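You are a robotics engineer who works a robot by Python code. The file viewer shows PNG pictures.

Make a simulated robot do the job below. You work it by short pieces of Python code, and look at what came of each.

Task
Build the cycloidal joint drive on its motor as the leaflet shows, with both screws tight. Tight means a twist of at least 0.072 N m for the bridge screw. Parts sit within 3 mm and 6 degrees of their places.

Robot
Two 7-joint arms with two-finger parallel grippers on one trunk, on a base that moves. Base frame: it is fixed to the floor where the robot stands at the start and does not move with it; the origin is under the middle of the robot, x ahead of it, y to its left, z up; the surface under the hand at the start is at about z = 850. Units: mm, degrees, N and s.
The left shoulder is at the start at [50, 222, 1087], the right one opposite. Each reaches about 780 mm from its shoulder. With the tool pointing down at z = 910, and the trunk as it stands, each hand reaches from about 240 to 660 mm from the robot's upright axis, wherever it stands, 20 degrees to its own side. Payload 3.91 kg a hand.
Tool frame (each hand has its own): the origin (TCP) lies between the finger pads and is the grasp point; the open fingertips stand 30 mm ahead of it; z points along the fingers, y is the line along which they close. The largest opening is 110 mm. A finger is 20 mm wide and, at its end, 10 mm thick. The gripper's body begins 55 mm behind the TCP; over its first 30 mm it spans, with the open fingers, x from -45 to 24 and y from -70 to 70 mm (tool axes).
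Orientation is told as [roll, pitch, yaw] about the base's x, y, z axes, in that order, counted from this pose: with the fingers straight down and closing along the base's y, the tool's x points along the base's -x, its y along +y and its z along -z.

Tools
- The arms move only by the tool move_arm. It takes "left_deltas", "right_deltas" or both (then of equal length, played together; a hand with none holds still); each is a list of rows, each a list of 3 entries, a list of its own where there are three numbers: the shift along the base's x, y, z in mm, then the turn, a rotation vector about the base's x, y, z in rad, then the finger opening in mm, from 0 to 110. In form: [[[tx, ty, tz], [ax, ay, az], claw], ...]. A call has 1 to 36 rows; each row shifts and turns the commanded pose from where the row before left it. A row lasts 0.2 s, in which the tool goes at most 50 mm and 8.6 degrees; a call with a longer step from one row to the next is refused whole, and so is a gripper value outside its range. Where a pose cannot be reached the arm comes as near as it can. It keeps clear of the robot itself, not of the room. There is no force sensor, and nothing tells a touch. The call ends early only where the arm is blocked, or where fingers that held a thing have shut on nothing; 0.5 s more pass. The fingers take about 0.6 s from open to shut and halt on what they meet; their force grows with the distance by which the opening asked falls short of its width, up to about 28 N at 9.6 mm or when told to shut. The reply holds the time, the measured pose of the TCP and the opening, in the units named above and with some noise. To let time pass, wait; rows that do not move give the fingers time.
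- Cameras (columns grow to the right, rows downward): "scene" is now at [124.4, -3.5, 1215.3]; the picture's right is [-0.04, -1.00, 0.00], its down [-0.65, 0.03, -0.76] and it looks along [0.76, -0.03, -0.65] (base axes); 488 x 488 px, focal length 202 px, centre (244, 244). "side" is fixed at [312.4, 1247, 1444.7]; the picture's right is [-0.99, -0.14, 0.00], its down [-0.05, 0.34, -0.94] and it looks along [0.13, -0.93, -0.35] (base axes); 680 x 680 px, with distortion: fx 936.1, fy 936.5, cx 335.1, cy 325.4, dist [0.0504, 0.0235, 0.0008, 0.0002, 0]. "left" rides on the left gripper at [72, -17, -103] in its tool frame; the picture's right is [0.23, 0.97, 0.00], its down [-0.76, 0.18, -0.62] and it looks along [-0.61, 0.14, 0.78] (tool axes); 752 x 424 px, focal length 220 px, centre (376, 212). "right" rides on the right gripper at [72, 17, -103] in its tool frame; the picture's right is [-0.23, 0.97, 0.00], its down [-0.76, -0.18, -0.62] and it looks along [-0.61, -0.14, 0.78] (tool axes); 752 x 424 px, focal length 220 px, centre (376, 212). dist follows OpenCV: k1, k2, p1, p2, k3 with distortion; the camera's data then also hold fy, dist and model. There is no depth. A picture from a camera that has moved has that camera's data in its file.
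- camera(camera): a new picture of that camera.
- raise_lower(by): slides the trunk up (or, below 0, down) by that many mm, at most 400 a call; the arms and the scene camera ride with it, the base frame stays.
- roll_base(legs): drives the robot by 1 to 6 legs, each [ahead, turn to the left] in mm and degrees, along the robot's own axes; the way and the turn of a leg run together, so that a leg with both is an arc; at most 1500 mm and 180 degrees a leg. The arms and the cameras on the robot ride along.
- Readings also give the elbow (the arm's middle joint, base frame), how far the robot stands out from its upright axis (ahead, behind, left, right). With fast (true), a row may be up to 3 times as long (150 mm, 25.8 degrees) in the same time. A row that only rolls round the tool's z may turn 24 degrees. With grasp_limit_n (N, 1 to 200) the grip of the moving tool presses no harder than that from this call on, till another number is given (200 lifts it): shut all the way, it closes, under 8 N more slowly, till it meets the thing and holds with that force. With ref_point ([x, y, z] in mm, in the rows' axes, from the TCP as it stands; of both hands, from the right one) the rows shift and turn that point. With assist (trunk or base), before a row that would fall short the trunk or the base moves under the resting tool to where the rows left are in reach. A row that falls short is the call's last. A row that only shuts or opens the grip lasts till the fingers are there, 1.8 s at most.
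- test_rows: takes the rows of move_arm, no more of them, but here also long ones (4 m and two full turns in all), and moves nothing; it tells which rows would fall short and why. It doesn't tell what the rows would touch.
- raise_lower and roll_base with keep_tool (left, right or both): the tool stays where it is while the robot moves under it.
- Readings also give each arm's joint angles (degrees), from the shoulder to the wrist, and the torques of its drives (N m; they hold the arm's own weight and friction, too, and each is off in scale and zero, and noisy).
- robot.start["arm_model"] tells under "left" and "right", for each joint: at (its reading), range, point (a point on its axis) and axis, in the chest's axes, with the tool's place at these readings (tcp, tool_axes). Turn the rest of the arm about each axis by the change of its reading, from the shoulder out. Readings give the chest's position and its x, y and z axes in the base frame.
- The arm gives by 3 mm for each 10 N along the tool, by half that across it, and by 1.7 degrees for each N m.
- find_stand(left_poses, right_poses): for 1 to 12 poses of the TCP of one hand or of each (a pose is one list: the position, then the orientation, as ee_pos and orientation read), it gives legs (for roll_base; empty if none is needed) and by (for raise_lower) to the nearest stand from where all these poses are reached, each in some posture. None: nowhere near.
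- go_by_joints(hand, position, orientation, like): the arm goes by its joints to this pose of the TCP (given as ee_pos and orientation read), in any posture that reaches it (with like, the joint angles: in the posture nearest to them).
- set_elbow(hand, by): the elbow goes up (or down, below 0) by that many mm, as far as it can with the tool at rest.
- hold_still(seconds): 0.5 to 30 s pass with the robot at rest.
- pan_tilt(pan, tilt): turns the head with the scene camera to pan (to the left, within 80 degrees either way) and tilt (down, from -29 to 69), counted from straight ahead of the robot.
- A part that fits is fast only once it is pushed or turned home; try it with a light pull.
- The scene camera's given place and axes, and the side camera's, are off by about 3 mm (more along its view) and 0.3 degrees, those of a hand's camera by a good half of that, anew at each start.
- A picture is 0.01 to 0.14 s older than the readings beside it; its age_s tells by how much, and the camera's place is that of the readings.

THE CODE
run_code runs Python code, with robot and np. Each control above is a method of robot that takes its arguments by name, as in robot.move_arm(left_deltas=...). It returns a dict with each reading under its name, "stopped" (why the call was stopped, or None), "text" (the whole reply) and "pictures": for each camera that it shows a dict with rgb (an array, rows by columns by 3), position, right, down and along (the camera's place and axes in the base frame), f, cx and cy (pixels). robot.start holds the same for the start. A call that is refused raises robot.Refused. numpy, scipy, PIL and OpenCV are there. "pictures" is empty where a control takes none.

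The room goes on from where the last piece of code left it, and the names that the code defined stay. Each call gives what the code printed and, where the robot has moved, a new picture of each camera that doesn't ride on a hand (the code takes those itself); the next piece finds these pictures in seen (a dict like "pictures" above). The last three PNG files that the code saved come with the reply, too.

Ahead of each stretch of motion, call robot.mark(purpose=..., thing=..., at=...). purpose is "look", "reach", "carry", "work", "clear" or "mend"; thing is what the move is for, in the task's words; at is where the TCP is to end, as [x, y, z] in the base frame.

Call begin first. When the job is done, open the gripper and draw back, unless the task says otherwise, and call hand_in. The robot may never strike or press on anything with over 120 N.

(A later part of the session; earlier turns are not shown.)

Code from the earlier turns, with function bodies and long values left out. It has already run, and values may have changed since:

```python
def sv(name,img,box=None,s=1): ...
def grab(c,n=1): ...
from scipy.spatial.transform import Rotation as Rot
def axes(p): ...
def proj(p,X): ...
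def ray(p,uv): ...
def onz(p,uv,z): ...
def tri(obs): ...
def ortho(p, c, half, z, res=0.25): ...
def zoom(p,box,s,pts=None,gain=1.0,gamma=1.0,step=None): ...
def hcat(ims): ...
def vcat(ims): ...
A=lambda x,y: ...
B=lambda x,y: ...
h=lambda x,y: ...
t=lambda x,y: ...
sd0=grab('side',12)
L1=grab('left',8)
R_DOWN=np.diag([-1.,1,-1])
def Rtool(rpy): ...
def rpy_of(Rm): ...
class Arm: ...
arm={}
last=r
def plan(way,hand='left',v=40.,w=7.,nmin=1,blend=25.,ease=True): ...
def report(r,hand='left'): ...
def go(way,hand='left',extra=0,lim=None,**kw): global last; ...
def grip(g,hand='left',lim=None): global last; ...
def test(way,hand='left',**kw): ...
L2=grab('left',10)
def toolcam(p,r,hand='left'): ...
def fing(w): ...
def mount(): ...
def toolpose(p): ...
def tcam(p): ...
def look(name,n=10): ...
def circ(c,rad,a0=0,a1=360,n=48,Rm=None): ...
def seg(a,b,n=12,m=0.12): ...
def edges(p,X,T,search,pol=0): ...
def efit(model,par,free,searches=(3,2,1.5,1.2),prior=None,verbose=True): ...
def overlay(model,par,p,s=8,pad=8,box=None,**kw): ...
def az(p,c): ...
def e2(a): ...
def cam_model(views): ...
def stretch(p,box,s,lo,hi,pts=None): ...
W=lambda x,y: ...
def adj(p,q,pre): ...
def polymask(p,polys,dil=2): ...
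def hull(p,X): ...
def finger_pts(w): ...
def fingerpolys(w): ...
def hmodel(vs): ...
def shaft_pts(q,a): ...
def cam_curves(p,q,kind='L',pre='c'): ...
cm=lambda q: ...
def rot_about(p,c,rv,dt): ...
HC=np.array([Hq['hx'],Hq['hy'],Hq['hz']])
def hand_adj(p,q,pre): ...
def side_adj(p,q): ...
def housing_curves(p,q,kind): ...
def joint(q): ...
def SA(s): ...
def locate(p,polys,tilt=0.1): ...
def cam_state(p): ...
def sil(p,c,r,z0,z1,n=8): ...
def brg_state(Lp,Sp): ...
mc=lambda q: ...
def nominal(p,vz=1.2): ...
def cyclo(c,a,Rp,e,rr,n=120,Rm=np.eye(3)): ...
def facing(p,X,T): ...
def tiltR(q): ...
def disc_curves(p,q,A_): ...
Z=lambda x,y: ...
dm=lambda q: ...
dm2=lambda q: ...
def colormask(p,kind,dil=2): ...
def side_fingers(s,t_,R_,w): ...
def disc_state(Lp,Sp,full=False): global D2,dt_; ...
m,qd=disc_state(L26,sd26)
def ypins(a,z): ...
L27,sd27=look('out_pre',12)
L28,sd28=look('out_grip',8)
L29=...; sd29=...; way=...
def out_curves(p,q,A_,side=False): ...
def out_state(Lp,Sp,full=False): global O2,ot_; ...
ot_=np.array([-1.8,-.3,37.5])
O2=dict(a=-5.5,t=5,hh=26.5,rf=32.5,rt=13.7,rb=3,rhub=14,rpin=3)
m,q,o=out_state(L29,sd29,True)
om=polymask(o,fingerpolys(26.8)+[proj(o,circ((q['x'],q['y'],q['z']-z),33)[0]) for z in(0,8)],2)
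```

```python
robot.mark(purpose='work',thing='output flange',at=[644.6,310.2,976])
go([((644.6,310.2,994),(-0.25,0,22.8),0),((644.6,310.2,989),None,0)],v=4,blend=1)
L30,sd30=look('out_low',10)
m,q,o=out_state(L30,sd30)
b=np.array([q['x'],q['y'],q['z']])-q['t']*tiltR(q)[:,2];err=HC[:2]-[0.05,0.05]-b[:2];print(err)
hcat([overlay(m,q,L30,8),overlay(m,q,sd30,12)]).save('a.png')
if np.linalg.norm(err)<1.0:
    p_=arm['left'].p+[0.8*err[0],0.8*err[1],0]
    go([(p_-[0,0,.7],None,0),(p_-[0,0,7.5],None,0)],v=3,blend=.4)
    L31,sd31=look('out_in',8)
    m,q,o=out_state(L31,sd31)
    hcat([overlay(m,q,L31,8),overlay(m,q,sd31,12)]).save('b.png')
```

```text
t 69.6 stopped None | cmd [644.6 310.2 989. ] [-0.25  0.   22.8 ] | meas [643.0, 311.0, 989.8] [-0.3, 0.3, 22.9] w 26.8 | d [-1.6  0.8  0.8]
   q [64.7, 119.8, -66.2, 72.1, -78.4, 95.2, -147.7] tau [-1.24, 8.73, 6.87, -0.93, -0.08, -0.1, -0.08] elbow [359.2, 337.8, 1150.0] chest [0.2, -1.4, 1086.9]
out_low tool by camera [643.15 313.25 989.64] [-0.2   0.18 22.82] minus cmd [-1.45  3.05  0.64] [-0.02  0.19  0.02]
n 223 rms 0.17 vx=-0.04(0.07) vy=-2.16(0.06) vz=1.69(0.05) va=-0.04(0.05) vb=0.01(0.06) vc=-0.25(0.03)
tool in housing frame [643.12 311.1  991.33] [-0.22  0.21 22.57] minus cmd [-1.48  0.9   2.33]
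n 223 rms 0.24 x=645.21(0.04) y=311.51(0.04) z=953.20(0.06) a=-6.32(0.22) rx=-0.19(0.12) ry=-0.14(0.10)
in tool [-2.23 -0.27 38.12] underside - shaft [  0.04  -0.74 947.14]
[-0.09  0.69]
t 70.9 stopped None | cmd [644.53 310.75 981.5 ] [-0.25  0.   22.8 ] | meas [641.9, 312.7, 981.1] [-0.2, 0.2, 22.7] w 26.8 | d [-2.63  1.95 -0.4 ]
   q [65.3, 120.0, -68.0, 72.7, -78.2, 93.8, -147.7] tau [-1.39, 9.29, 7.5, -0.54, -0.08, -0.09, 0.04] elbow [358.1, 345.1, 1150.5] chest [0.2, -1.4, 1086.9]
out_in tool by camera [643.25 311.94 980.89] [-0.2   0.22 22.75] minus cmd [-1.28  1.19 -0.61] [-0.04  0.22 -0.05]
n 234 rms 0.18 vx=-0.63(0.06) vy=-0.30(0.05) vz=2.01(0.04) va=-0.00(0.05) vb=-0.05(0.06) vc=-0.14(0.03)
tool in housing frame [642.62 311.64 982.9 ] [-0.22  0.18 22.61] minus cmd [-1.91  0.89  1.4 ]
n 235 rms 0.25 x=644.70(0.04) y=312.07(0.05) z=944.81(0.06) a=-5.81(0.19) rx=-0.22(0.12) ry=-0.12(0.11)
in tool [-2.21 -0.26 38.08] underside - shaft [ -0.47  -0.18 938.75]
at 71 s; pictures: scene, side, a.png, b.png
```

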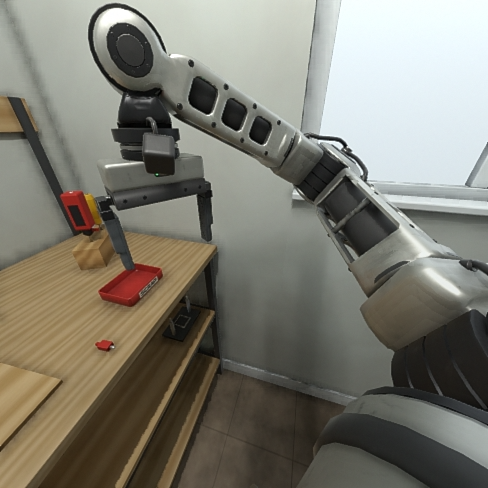

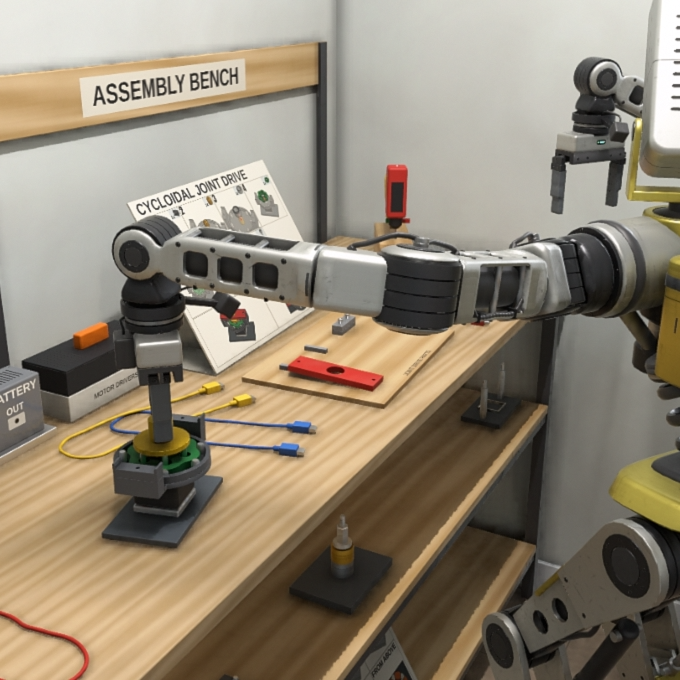

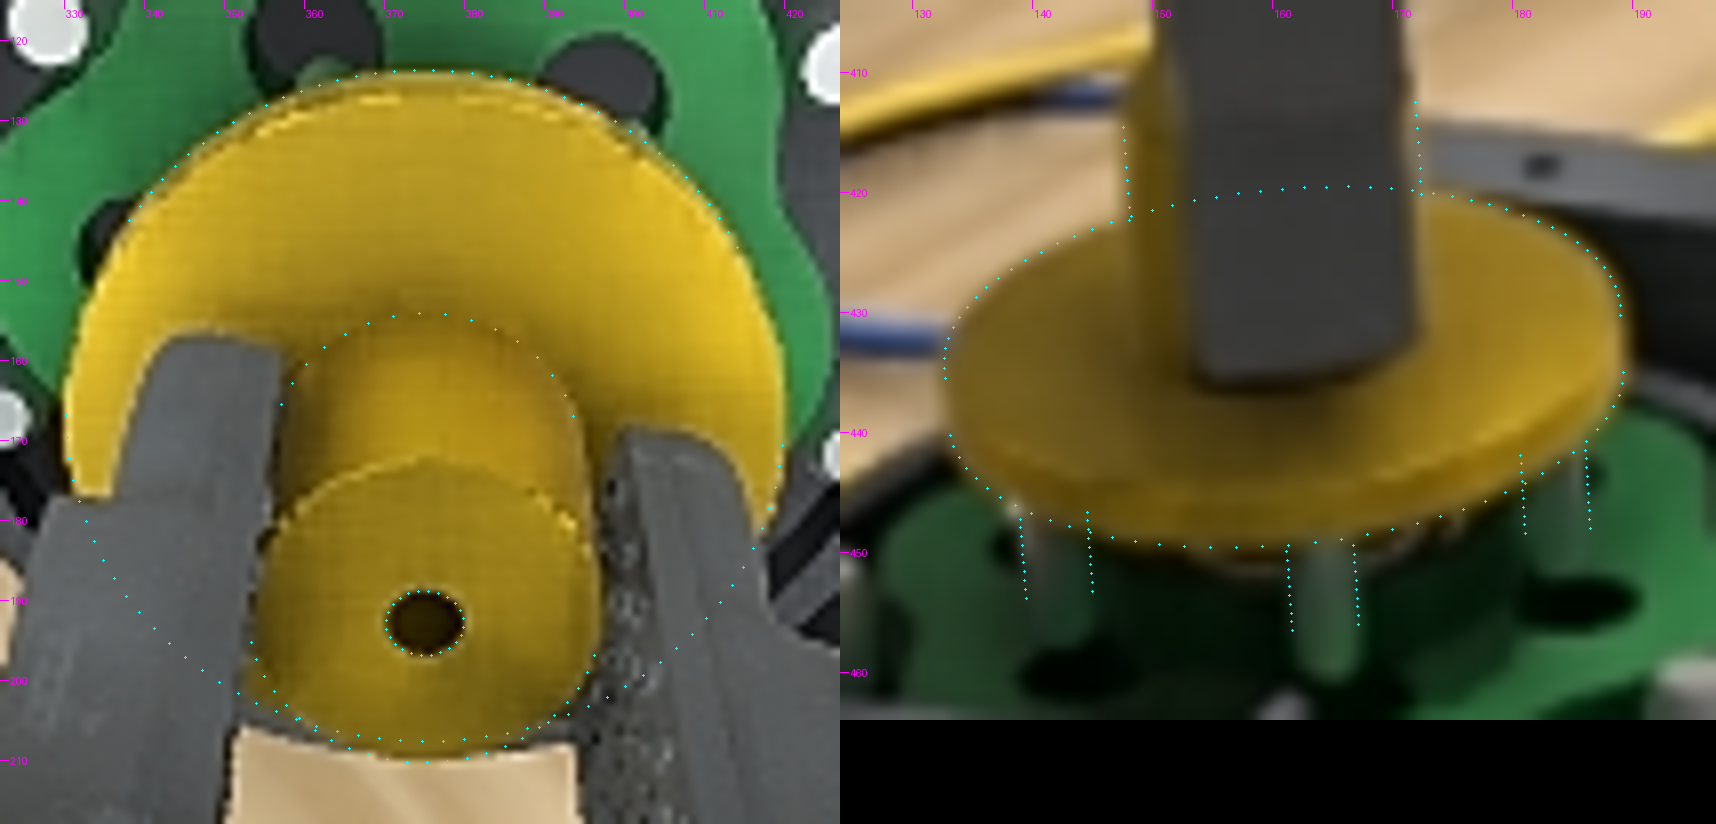

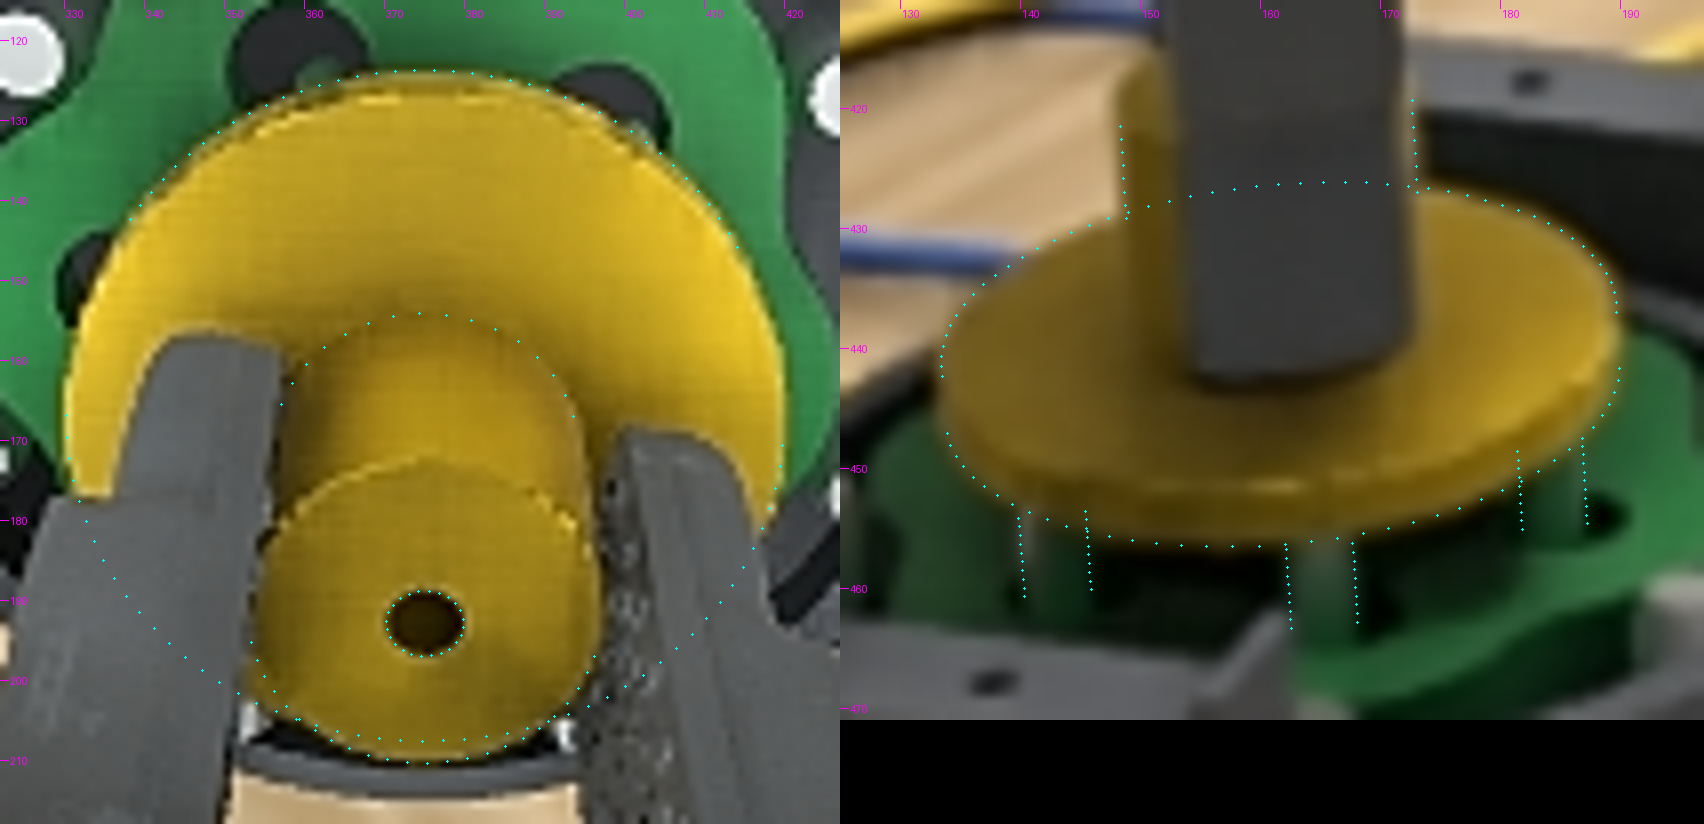

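```python
go([((644.85,310.85,974.5),None,0)],v=4)
L32,sd32=look('out_home',8)
m,qo,o=out_state(L32,sd32)
def bridge_frame(q):
    return Rot.from_euler('xyz',[q['roll'],q['pitch'],q['a']],degrees=True).as_matrix(),np.array([q['x'],q['y'],q['z']])
def bridge_curves(p,q,vis):
    Rm,c=bridge_frame(q);o=[]
    cs=[c+Rm@[sx*q['l'],sy*q['w'],0] for sx,sy in((1,-1),(1,1),(-1,1),(-1,-1))]
    for k in range(4):  # sides: +x,+y,-x,-y
        a_,b_=cs[k],cs[(k+1)%4];n=14 if k%2==0 else 40
        o.append((p,*seg(a_,b_,n,.05)))
        if k in vis:o.append((p,*seg(a_-Rm[:,2]*q['t'],b_-Rm[:,2]*q['t'],n,.05)))
    o.append((p,*circ(c,q['rb'],Rm=Rm)))
    for s in(-1,1):o.append((p,*circ(c+Rm[:,0]*s*q['lh'],q['rh'],n=16,Rm=Rm)))
    return o
def bvis(p,q,th=0.25):
    Rm,c=bridge_frame(q);v=Rm.T@(p['position']-c)
    return [k for k,d in enumerate([v[0]-q['l'],v[1]-q['w'],-v[0]-q['l'],-v[1]-q['w']]) if d/v[2]>th]
B0=dict(x=495.5,y=-80.9,z=874,a=-16.3,pitch=-3.9,roll=0,l=72.3,w=22,t=8,rb=14.6,lh=64.36,rh=2.4)
for nm,p_,w_ in[('L2',L2,40.9),('L27',L27,44),('L28',L28,26.8),('L1',L1,110)]:
    pf=polymask(nominal(p_)[0],fingerpolys(w_),1);vis=bvis(pf,B0)
    mb=lambda q:bridge_curves(pf,q,vis)
    qb=efit(mb,B0,['x','y','z','a'],searches=(5,3),verbose=False)
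    print(nm,end=' ');qb=efit(mb,qb,['x','y','z','a','pitch','roll','l','w','rb','rh']+(['t'] if vis else []),searches=(3,2,1.5,1.2))
    if nm=='L27': im1=overlay(mb,qb,p_,6);qb27=qb
s_=SA(sd32);vis=bvis(s_,B0);mb=lambda q:bridge_curves(s_,q,vis[:1])
qs=efit(mb,qb27,['x','z','a','pitch','roll','t'],searches=(3,2,1.5,1.2))
vcat([im1,overlay(mb,qs,sd32,10)]).save('a.png')
```

```text
t 71.9 stopped None | cmd [644.85 310.85 974.5 ] [-0.25  0.   22.8 ] | meas [642.4, 312.7, 977.3] [-0.1, 0.1, 22.7] w 26.8 | d [-2.45  1.85  2.8 ]
   q [65.5, 120.0, -69.1, 73.0, -78.2, 92.9, -147.6] tau [-2.25, 7.82, 5.0, 0.07, 0.07, -0.06, 0.01] elbow [354.3, 341.8, 1146.8] chest [-0.2, -1.6, 1087.0]
out_home tool by camera [642.77 312.08 977.62] [-0.14  0.14 22.73] minus cmd [-2.08  1.23  3.12] [ 0.05  0.17 -0.08]
n 245 rms 0.20 vx=-0.18(0.05) vy=-0.41(0.05) vz=0.56(0.05) va=-0.01(0.05) vb=0.00(0.06) vc=-0.16(0.03)
tool in housing frame [642.59 311.67 978.18] [-0.14  0.14 22.57] minus cmd [-2.26  0.82  3.68]
n 222 rms 0.28 x=644.80(0.05) y=312.08(0.06) z=939.96(0.07) a=-6.10(0.30) rx=-0.41(0.15) ry=-0.27(0.13)
in tool [-2.29 -0.37 38.22] underside - shaft [ -0.35  -0.18 933.89]
L2 n 156 rms 0.23 x=497.09(0.35) y=-82.99(0.05) z=874.09(0.42) a=-16.46(0.06) pitch=-3.17(0.21) roll=0.36(0.36) l=72.33(0.09) w=21.84(0.10) rb=14.36(0.06) rh=2.88(0.04) t=9.14(0.24)
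L27 n 148 rms 0.15 x=497.63(0.08) y=-79.47(0.23) z=872.07(0.21) a=-16.29(0.17) pitch=-3.26(0.17) roll=-1.01(0.32) l=72.21(0.07) w=22.35(0.15) rb=14.77(0.08) rh=2.89(0.04) t=9.14(0.09)
L28 n 162 rms 0.16 x=497.69(0.07) y=-81.23(0.38) z=873.59(0.35) a=-16.48(0.20) pitch=-3.67(0.19) roll=-0.12(0.27) l=72.34(0.09) w=22.06(0.14) rb=14.54(0.06) rh=2.89(0.05) t=9.31(0.08)
L1 n 212 rms 0.17 x=495.49(0.74) y=-84.75(0.34) z=878.06(1.62) a=-15.76(0.16) pitch=-1.27(0.48) roll=-1.82(1.01) l=73.38(0.18) w=21.87(0.18) rb=14.30(0.08) rh=2.61(0.08) t=0.05(0.27)
n 203 rms 0.30 x=495.28(0.12) z=875.22(0.05) a=-16.88(0.25) pitch=-3.40(0.11) roll=0.51(0.17) t=16.14(0.36)
at 72 s; pictures: scene, side, a.png
```

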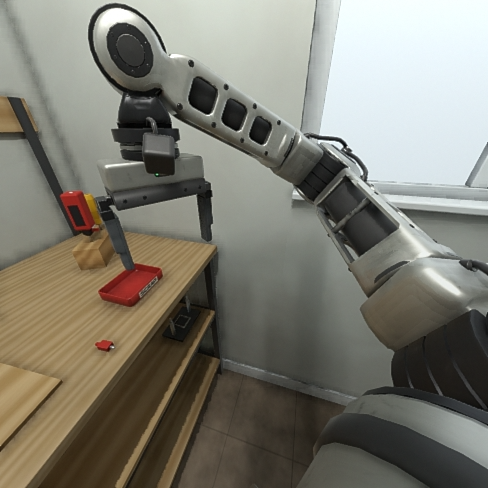

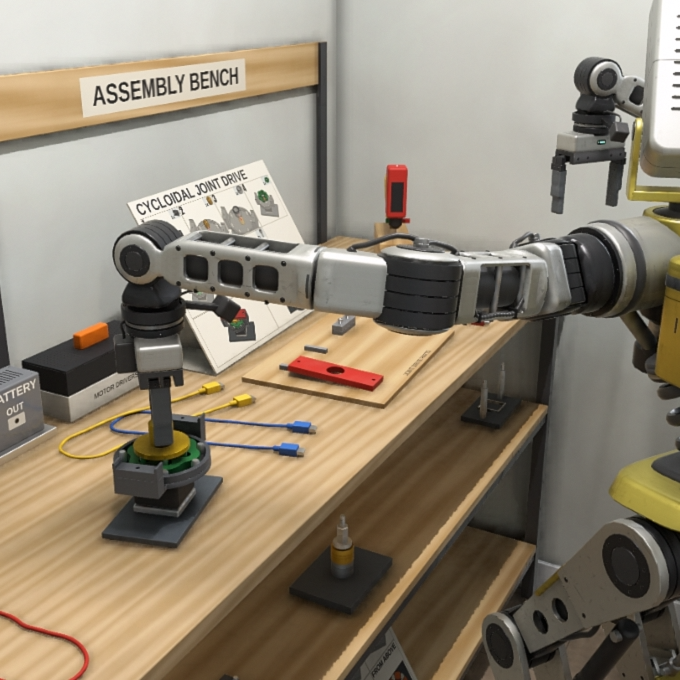

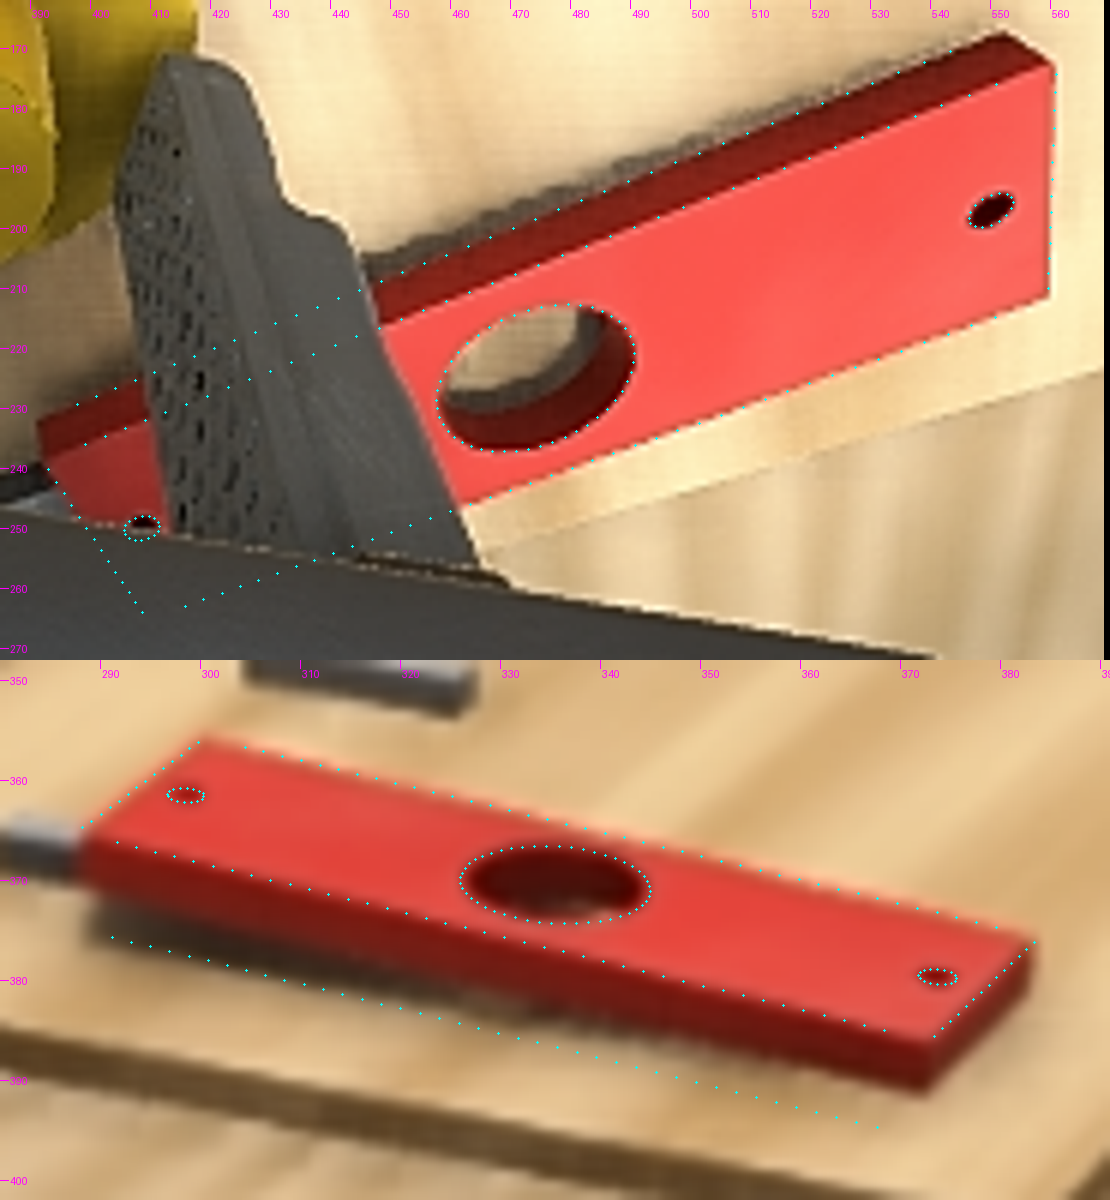

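```python
robot.mark(purpose='clear',thing='output flange',at=[644.9,310.9,977])
go([((644.85,310.85,976.8),None,0)],v=5)
grip(44)
ori=(0,-3.45,-16.4);Rb=Rtool(ori)
pb=np.array([497.4,-81.5,873.5])-Rb@[-1.2,-.2,22.8]-[-1.3,2.0,1.1];print(pb)
robot.mark(purpose='reach',thing='bridge',at=pb.tolist())
way=[((644.85,310.85,1025),(0,0,22),50),((510,-30,990),ori,58),(pb+[-3,1,55],None,58),(pb+[-.3,0.1,5],None,58)]
test(way,blend=22)
go(way,blend=22)
L33,sd33=look('bridge_pre',12)
B1=dict(B0,x=497.4,y=-81.5,z=873.5,a=-16.4,pitch=-3.45,t=9.2,rh=2.89,rb=14.5)
n_,tn,Rn=nominal(L33);pf=polymask(n_,fingerpolys(58),1)
mb=lambda q:bridge_curves(pf,q,[])
qb=efit(mb,B1,['x','y','z','a'],searches=(6,4,3),verbose=False)
qb=efit(mb,qb,['x','y','z','a','pitch','roll','w','rb'],searches=(3,2,1.5,1.2))
print('in tool',Rn.T@(bridge_frame(qb)[1]-tn),'rel rot',np.degrees(Rot.from_matrix(bridge_frame(qb)[0]@(Rn@R_DOWN).T).as_rotvec()))
sv('a.png',L33['rgb'],s=2)
hcat([overlay(mb,qb,L33,5),zoom(sd33,(105,400,220,490),9,gamma=.8)]).save('b.png')
```

```text
t 72.3 stopped None | cmd [644.85 310.85 976.8 ] [-0.25  0.   22.8 ] | meas [642.4, 312.7, 977.3] [-0.1, 0.2, 22.7] w 26.8 | d [-2.45  1.85  0.5 ]
   q [65.4, 120.0, -69.0, 73.0, -78.1, 93.0, -147.6] tau [-2.41, 9.07, 7.43, -0.72, 0.06, 0.05, -0.1] elbow [354.3, 341.8, 1146.8] chest [0.1, -1.4, 1086.8]
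t 72.9 stopped None | cmd [644.85 310.85 976.8 ] [-0.25  0.   22.8 ] | meas [642.4, 312.6, 977.3] [-0.1, 0.2, 22.7] w 44.1 | d [-2.45  1.75  0.5 ]
   q [65.4, 120.0, -69.0, 73.0, -78.1, 93.0, -147.6] tau [-1.79, 8.5, 7.18, -1.06, -0.04, -0.02, -0.03] elbow [354.3, 341.8, 1146.8] chest [0.1, -1.4, 1086.9]
[496.29 -82.58 895.09]
16 every row is in reach
t 76.5 stopped None | cmd [495.99 -82.48 900.09] [  0.    -3.45 -16.4 ] | meas [493.4, -81.0, 899.8] [0.1, -3.6, -16.5] w 57.9 | d [-2.59  1.48 -0.29]
   q [54.8, 79.6, -50.8, 121.6, -96.4, 96.2, -102.9] tau [6.75, 7.96, 7.08, 0.28, -0.17, -0.13, -0.12] elbow [483.1, 209.8, 1057.2] chest [0.1, -1.4, 1087.1]
bridge_pre tool by camera [495.04 -81.3  900.59] [  0.29  -3.61 -16.35] minus cmd [-0.95  1.18  0.5 ] [ 0.24 -0.24  0.06]
n 155 rms 0.30 x=498.49(0.05) y=-82.43(0.05) z=873.86(0.13) a=-16.55(0.05) pitch=-3.48(0.20) roll=0.21(0.64) w=21.94(0.05) rb=14.48(0.05)
in tool [-1.84 -0.21 28.11] rel rot [ 0.03  0.18 -0.  ]
at 77 s; pictures: scene, side, a.png, b.png
```

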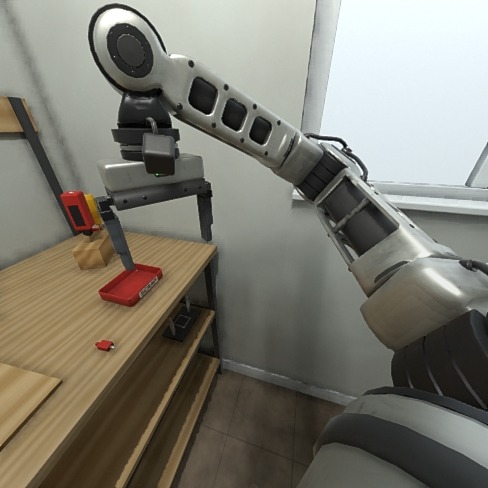

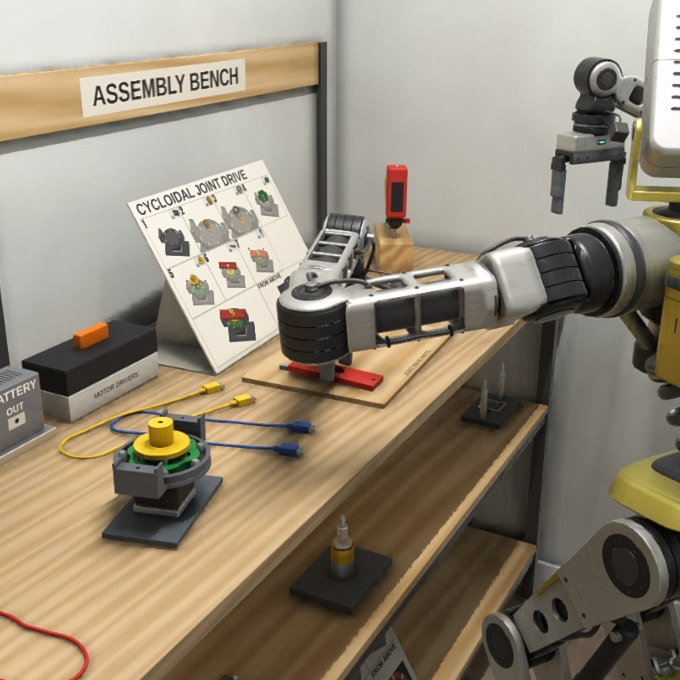

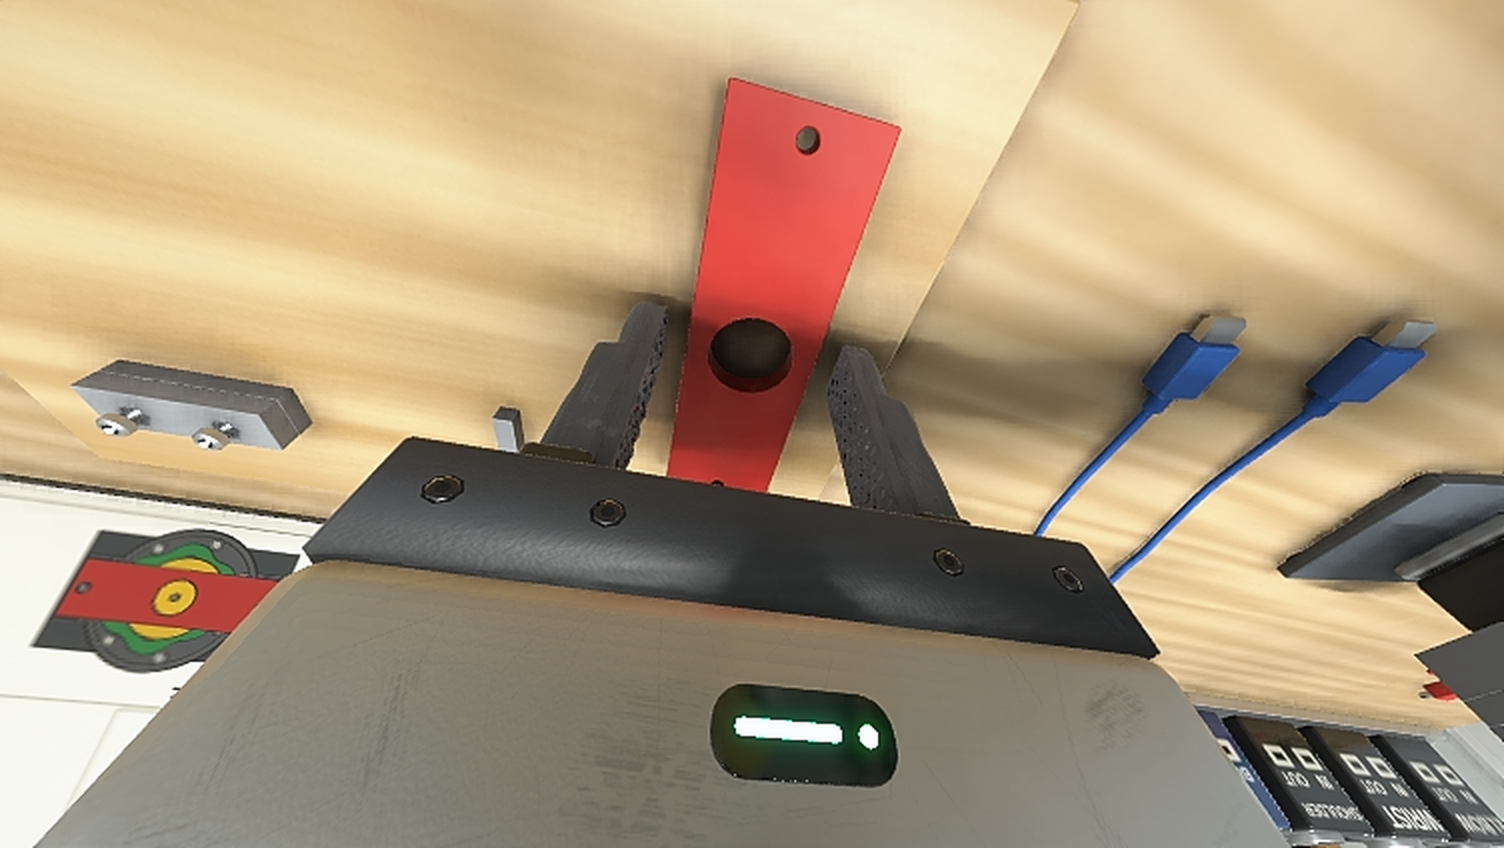

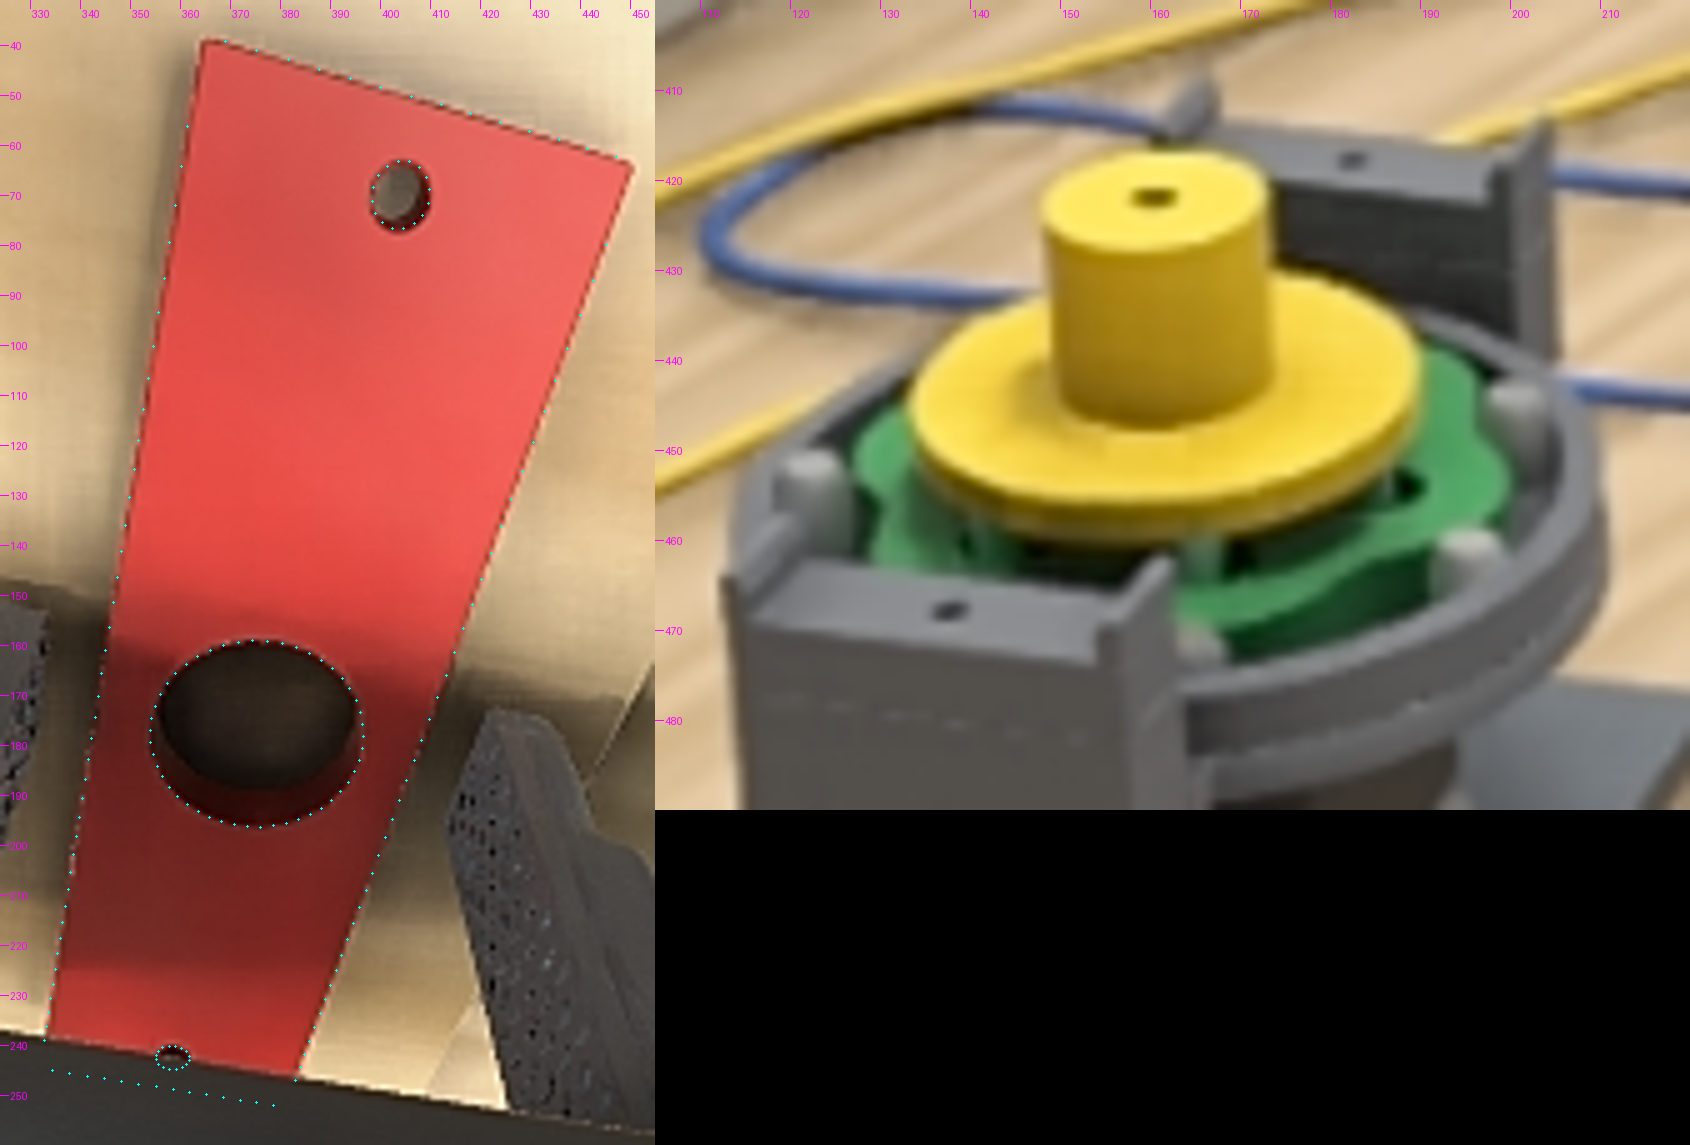

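```python
go([((496.5,-82.65,894.9),None,52)],v=6)
grip(0)
L34,sd34=look('bridge_grip',6)
def bridge_state(Lp,Sp,full=False):
    global B2,bt_
    n_,tn,Rn=nominal(Lp);c=tn+Rn@bt_;q0=dict(B2,x=c[0],y=c[1],z=c[2],a=rpy_of(Rn)[2],pitch=0,roll=0)
    Rm,c=bridge_frame(q0)
    polys=[hull(n_,[c+Rm@[sx*73,sy*22.5,z] for sx in(-1,1) for sy in(-1,1) for z in(0,-9.5)]),proj(n_,circ((HC[0],HC[1],940),33)[0])]
    o,t_,R_=locate(Lp,fingerpolys(43)+polys)
    pf=polymask(o,fingerpolys(43),1);s=SA(Sp);s=polymask(s,side_fingers(s,t_,R_,43),1)
    c=t_+R_@bt_
    m=lambda q:bridge_curves(pf,q,[])+bridge_curves(s,q,[0])
    q=efit(m,dict(q0,x=c[0],y=c[1],z=c[2]),['x','y','z','a','pitch','roll']+(['t','l','w','rb','rh','lh'] if full else []),searches=(2.5,1.5,1.2,1))
    if full: B2=q;bt_=R_.T@(np.array([q['x'],q['y'],q['z']])-t_)
    print('in tool',R_.T@(np.array([q['x'],q['y'],q['z']])-t_),'underside - shaft',np.array([q['x'],q['y'],q['z']-q['t']])-[HC[0],HC[1],0])
    return m,q,o
B2=dict(B1);bt_=np.array([-1.6,-.2,22.9])
if last['left_gripper_width']>39:
    robot.mark(purpose='carry',thing='bridge',at=[646.4,309.5,972])
    way=[((495,-82,955),None,0),((610,205,1030),(0,0,72),0),((646.4,309.5,1026),(0,0,84.6),0),((646.4,309.5,1002),None,0)]
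    go(way,blend=20,w=8)
    L35,sd35=look('bridge_over',14)
    m,q,o=bridge_state(L35,sd35,True)
    hcat([overlay(m,q,L35,5,box=(295,30,460,250)),overlay(m,q,sd35,10,box=(105,380,220,490))]).save('a.png')
```

```text
t 77.3 stopped None | cmd [496.5  -82.65 894.9 ] [  0.    -3.45 -16.4 ] | meas [495.8, -80.5, 896.5] [0.1, -3.6, -16.4] w 52.8 | d [-0.7   2.15  1.6 ]
   q [54.2, 79.7, -51.2, 121.3, -96.9, 95.4, -103.1] tau [6.73, 7.16, 7.01, 0.78, -0.16, -0.14, -0.01] elbow [480.4, 209.0, 1056.7] chest [0.1, -1.4, 1087.1]
t 78.3 stopped None | cmd [496.5  -82.65 894.9 ] [  0.    -3.45 -16.4 ] | meas [495.5, -80.6, 896.3] [0.1, -3.6, -16.4] w 43.3 | d [-1.    2.05  1.4 ]
   q [54.1, 79.7, -51.2, 121.4, -96.9, 95.4, -103.1] tau [7.29, 7.39, 7.42, 0.75, -0.12, -0.09, -0.03] elbow [480.4, 209.0, 1056.7] chest [0.1, -1.4, 1087.1]
bridge_grip tool by camera [495.74 -79.94 896.02] [  0.19  -3.59 -16.33] minus cmd [-0.76  2.71  1.12] [ 0.14 -0.18  0.08]
t 82.2 stopped None | cmd [ 646.4  309.5 1002. ] [ 0.   0.  84.6] | meas [644.5, 311.8, 1002.6] [-0.1, -0.3, 84.6] w 43.3 | d [-1.9  2.3  0.6]
   q [61.6, 120.1, -63.2, 71.3, -77.7, 95.8, -86.1] tau [-1.56, 10.5, 7.24, -0.91, 0.01, -0.12, 0.0] elbow [358.9, 339.6, 1159.3] chest [0.5, 1.7, 1087.4]
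bridge_over tool by camera [ 644.73  311.14 1002.55] [ 0.03 -0.24 84.59] minus cmd [-1.67  1.64  0.55] [ 0.25  0.01 -0.01]
n 91 rms 0.22 vx=0.74(0.15) vy=-0.78(0.16) vz=1.80(0.11) va=0.02(0.11) vb=-0.01(0.10) vc=-0.24(0.09)
tool in housing frame [ 645.48  310.36 1004.35] [ 0.02 -0.27 84.35] minus cmd [-0.92  0.86  2.35]
n 264 rms 0.25 x=645.82(0.03) y=311.65(0.05) z=981.00(0.04) a=84.29(0.04) pitch=-0.27(0.06) roll=0.16(0.15) t=9.53(0.14) l=72.40(0.07) w=21.92(0.03) rb=14.53(0.04) rh=3.00(0.04) lh=64.07(0.07)
in tool [-1.21 -0.23 23.35] underside - shaft [  0.64  -0.57 971.47]
at 82 s; pictures: scene, side, a.png
```

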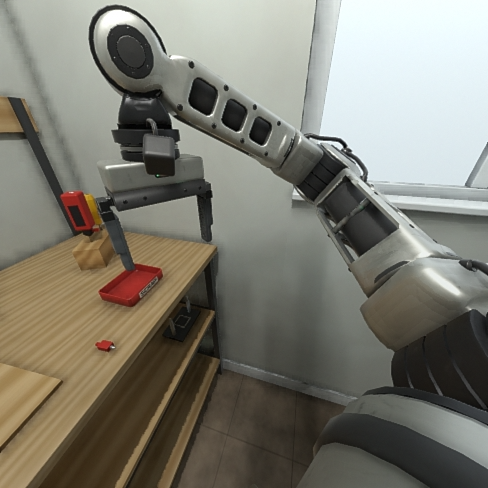

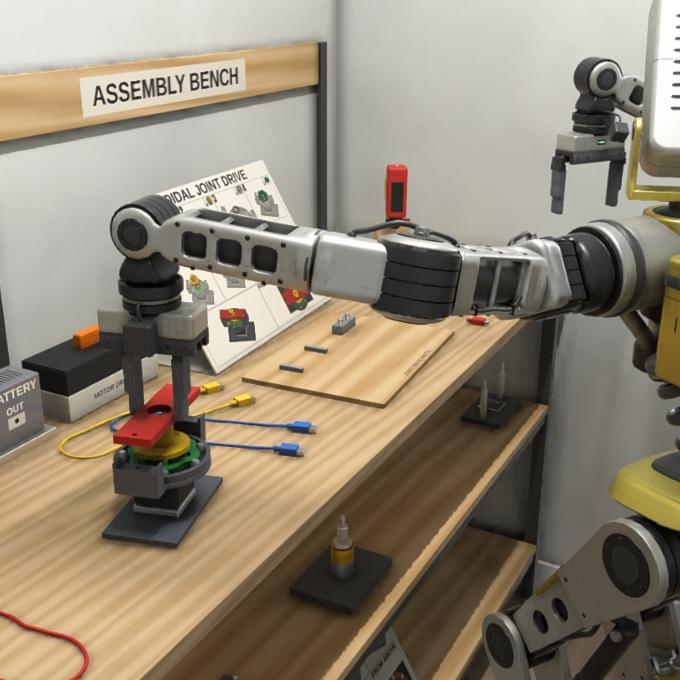

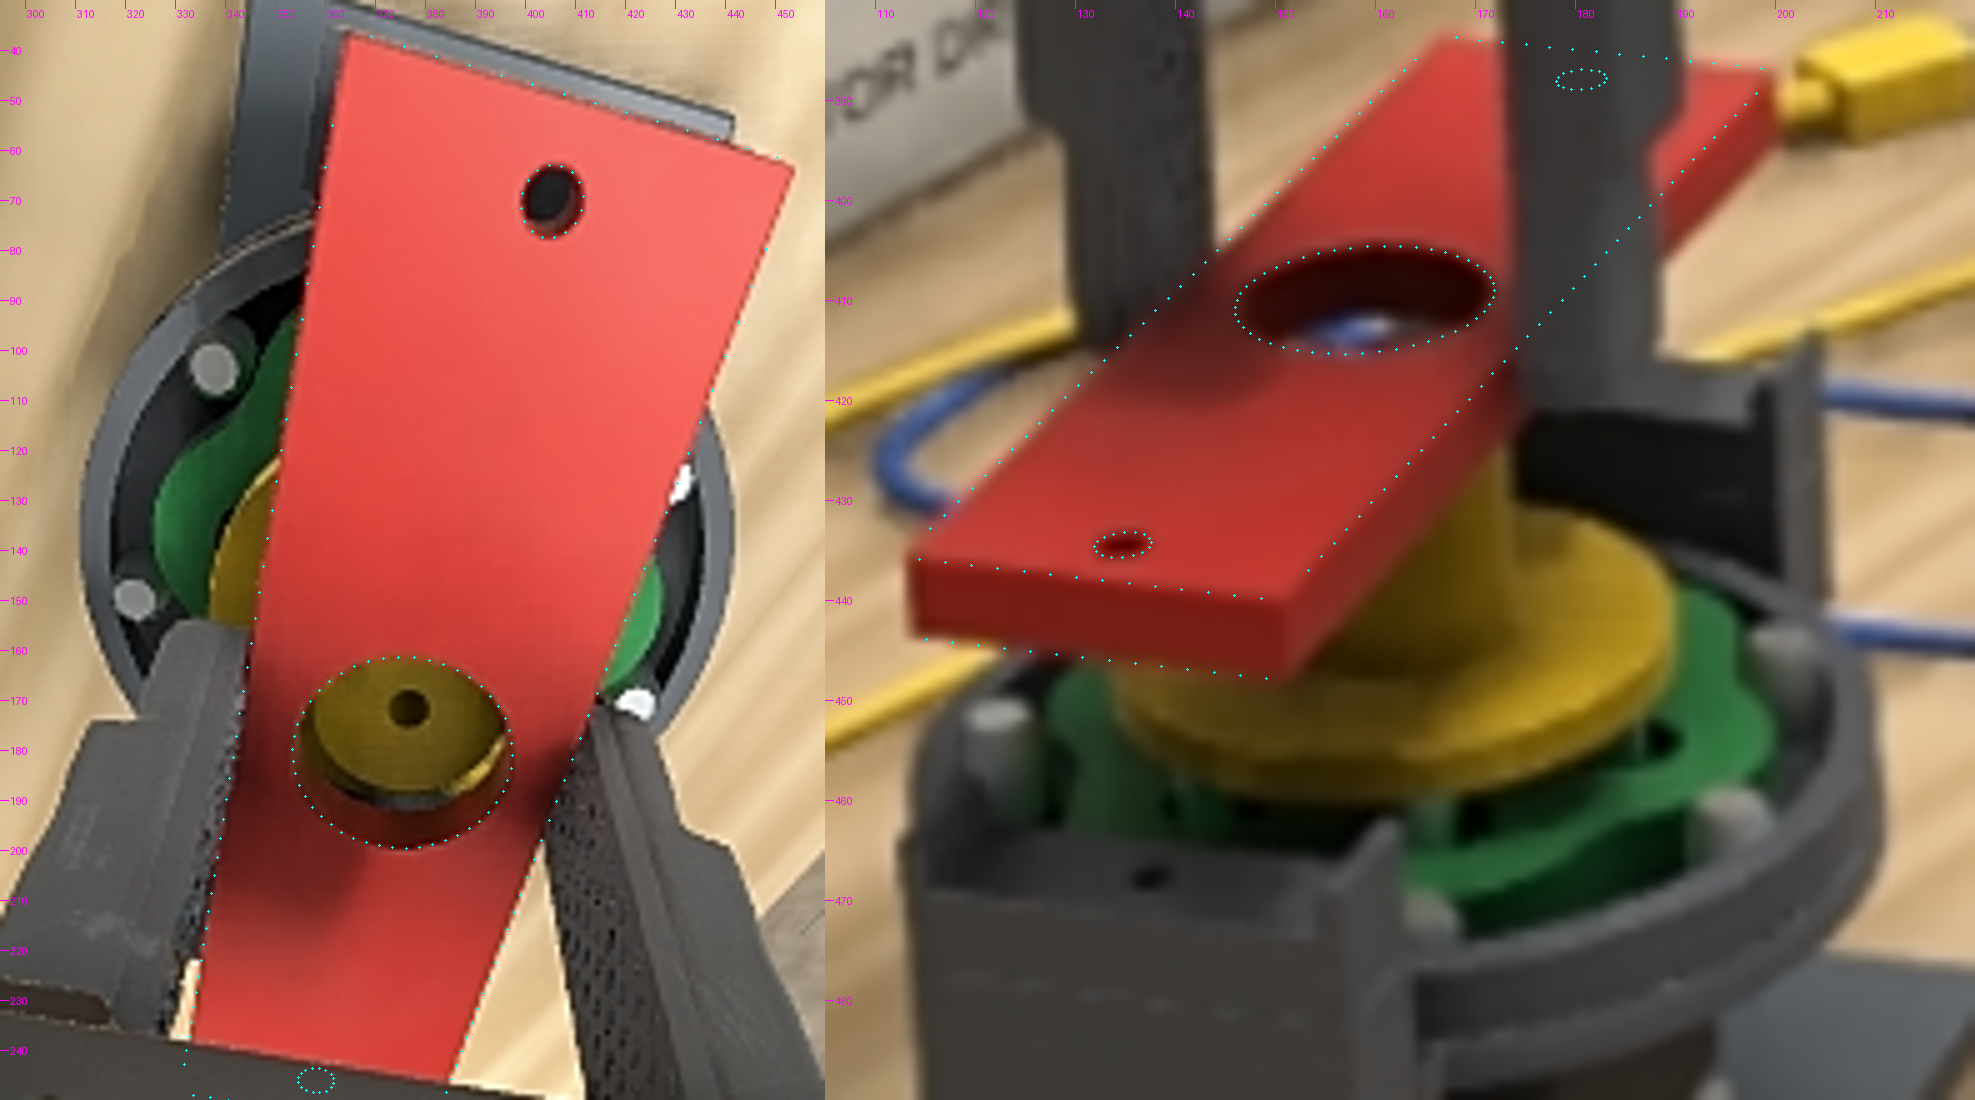

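```python
robot.mark(purpose='work',thing='bridge',at=[645.6,310,972])
Rc=Rot.from_rotvec(np.radians([-0.2,0,0.23])).as_matrix()@arm['left'].R
go([((645.55,310.05,1000),Rc,0),((645.55,310.05,993.5),None,0)],v=4,blend=.6)
L36,sd36=look('bridge_in',8)
m,q,o=bridge_state(L36,sd36)
if q['z']-q['t']<964.5:
    go([((645.55,310.05,980),None,0)],v=6)
    L37,sd37=look('bridge_low',10)
    m,q,o=bridge_state(L37,sd37)
    hcat([overlay(m,q,L37,5,box=(295,30,460,250)),overlay(m,q,sd37,10,box=(105,380,220,490))]).save('a.png')
```

```text
t 83.5 stopped None | cmd [645.55 310.05 993.5 ] [-0.02  0.2  84.83] | meas [644.6, 311.3, 994.6] [-0.1, 0.2, 84.7] w 43.3 | d [-0.95  1.25  1.1 ]
   q [62.4, 120.3, -65.1, 71.9, -77.1, 94.5, -86.0] tau [-1.17, 9.93, 6.9, -0.92, -0.05, -0.12, -0.08] elbow [357.1, 340.3, 1157.4] chest [0.5, 1.7, 1087.4]
bridge_in tool by camera [643.36 311.29 994.52] [-0.05  0.31 84.77] minus cmd [-2.19  1.24  1.02] [-0.12 -0.03 -0.06]
n 92 rms 0.19 vx=1.08(0.12) vy=-1.24(0.13) vz=1.52(0.10) va=0.02(0.09) vb=-0.01(0.09) vc=-0.10(0.08)
tool in housing frame [644.43 310.05 996.04] [-0.07  0.29 84.67] minus cmd [-1.12  0.    2.54]
n 259 rms 0.25 x=644.80(0.03) y=311.25(0.02) z=972.48(0.04) a=84.59(0.03) pitch=0.28(0.05) roll=0.16(0.15)
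in tool [-1.35 -0.23 23.55] underside - shaft [ -0.38  -0.97 962.95]
t 84.9 stopped None | cmd [645.55 310.05 980.  ] [-0.02  0.2  84.83] | meas [645.0, 310.8, 981.9] [-0.2, 0.1, 84.7] w 43.3 | d [-0.55  0.75  1.9 ]
   q [63.2, 120.3, -67.9, 72.9, -76.8, 92.3, -85.7] tau [-1.25, 9.35, 7.23, -1.05, 0.11, -0.13, -0.12] elbow [356.3, 339.8, 1157.1] chest [0.4, 1.8, 1087.4]
bridge_low tool by camera [644.52 311.8  982.07] [-0.02  0.21 84.69] minus cmd [-1.03  1.75  2.07] [-0.01 -0.   -0.14]
n 95 rms 0.19 vx=0.10(0.09) vy=-1.91(0.10) vz=0.53(0.08) va=0.04(0.10) vb=0.02(0.08) vc=0.03(0.05)
tool in housing frame [644.61 309.9  982.59] [ 0.    0.16 84.72] minus cmd [-0.94 -0.15  2.59]
n 221 rms 0.27 x=644.90(0.04) y=311.17(0.03) z=958.74(0.06) a=84.60(0.05) pitch=0.19(0.06) roll=0.22(0.19)
in tool [-1.36 -0.17 23.85] underside - shaft [ -0.28  -1.06 949.21]
at 85 s; pictures: scene, side, a.png
```

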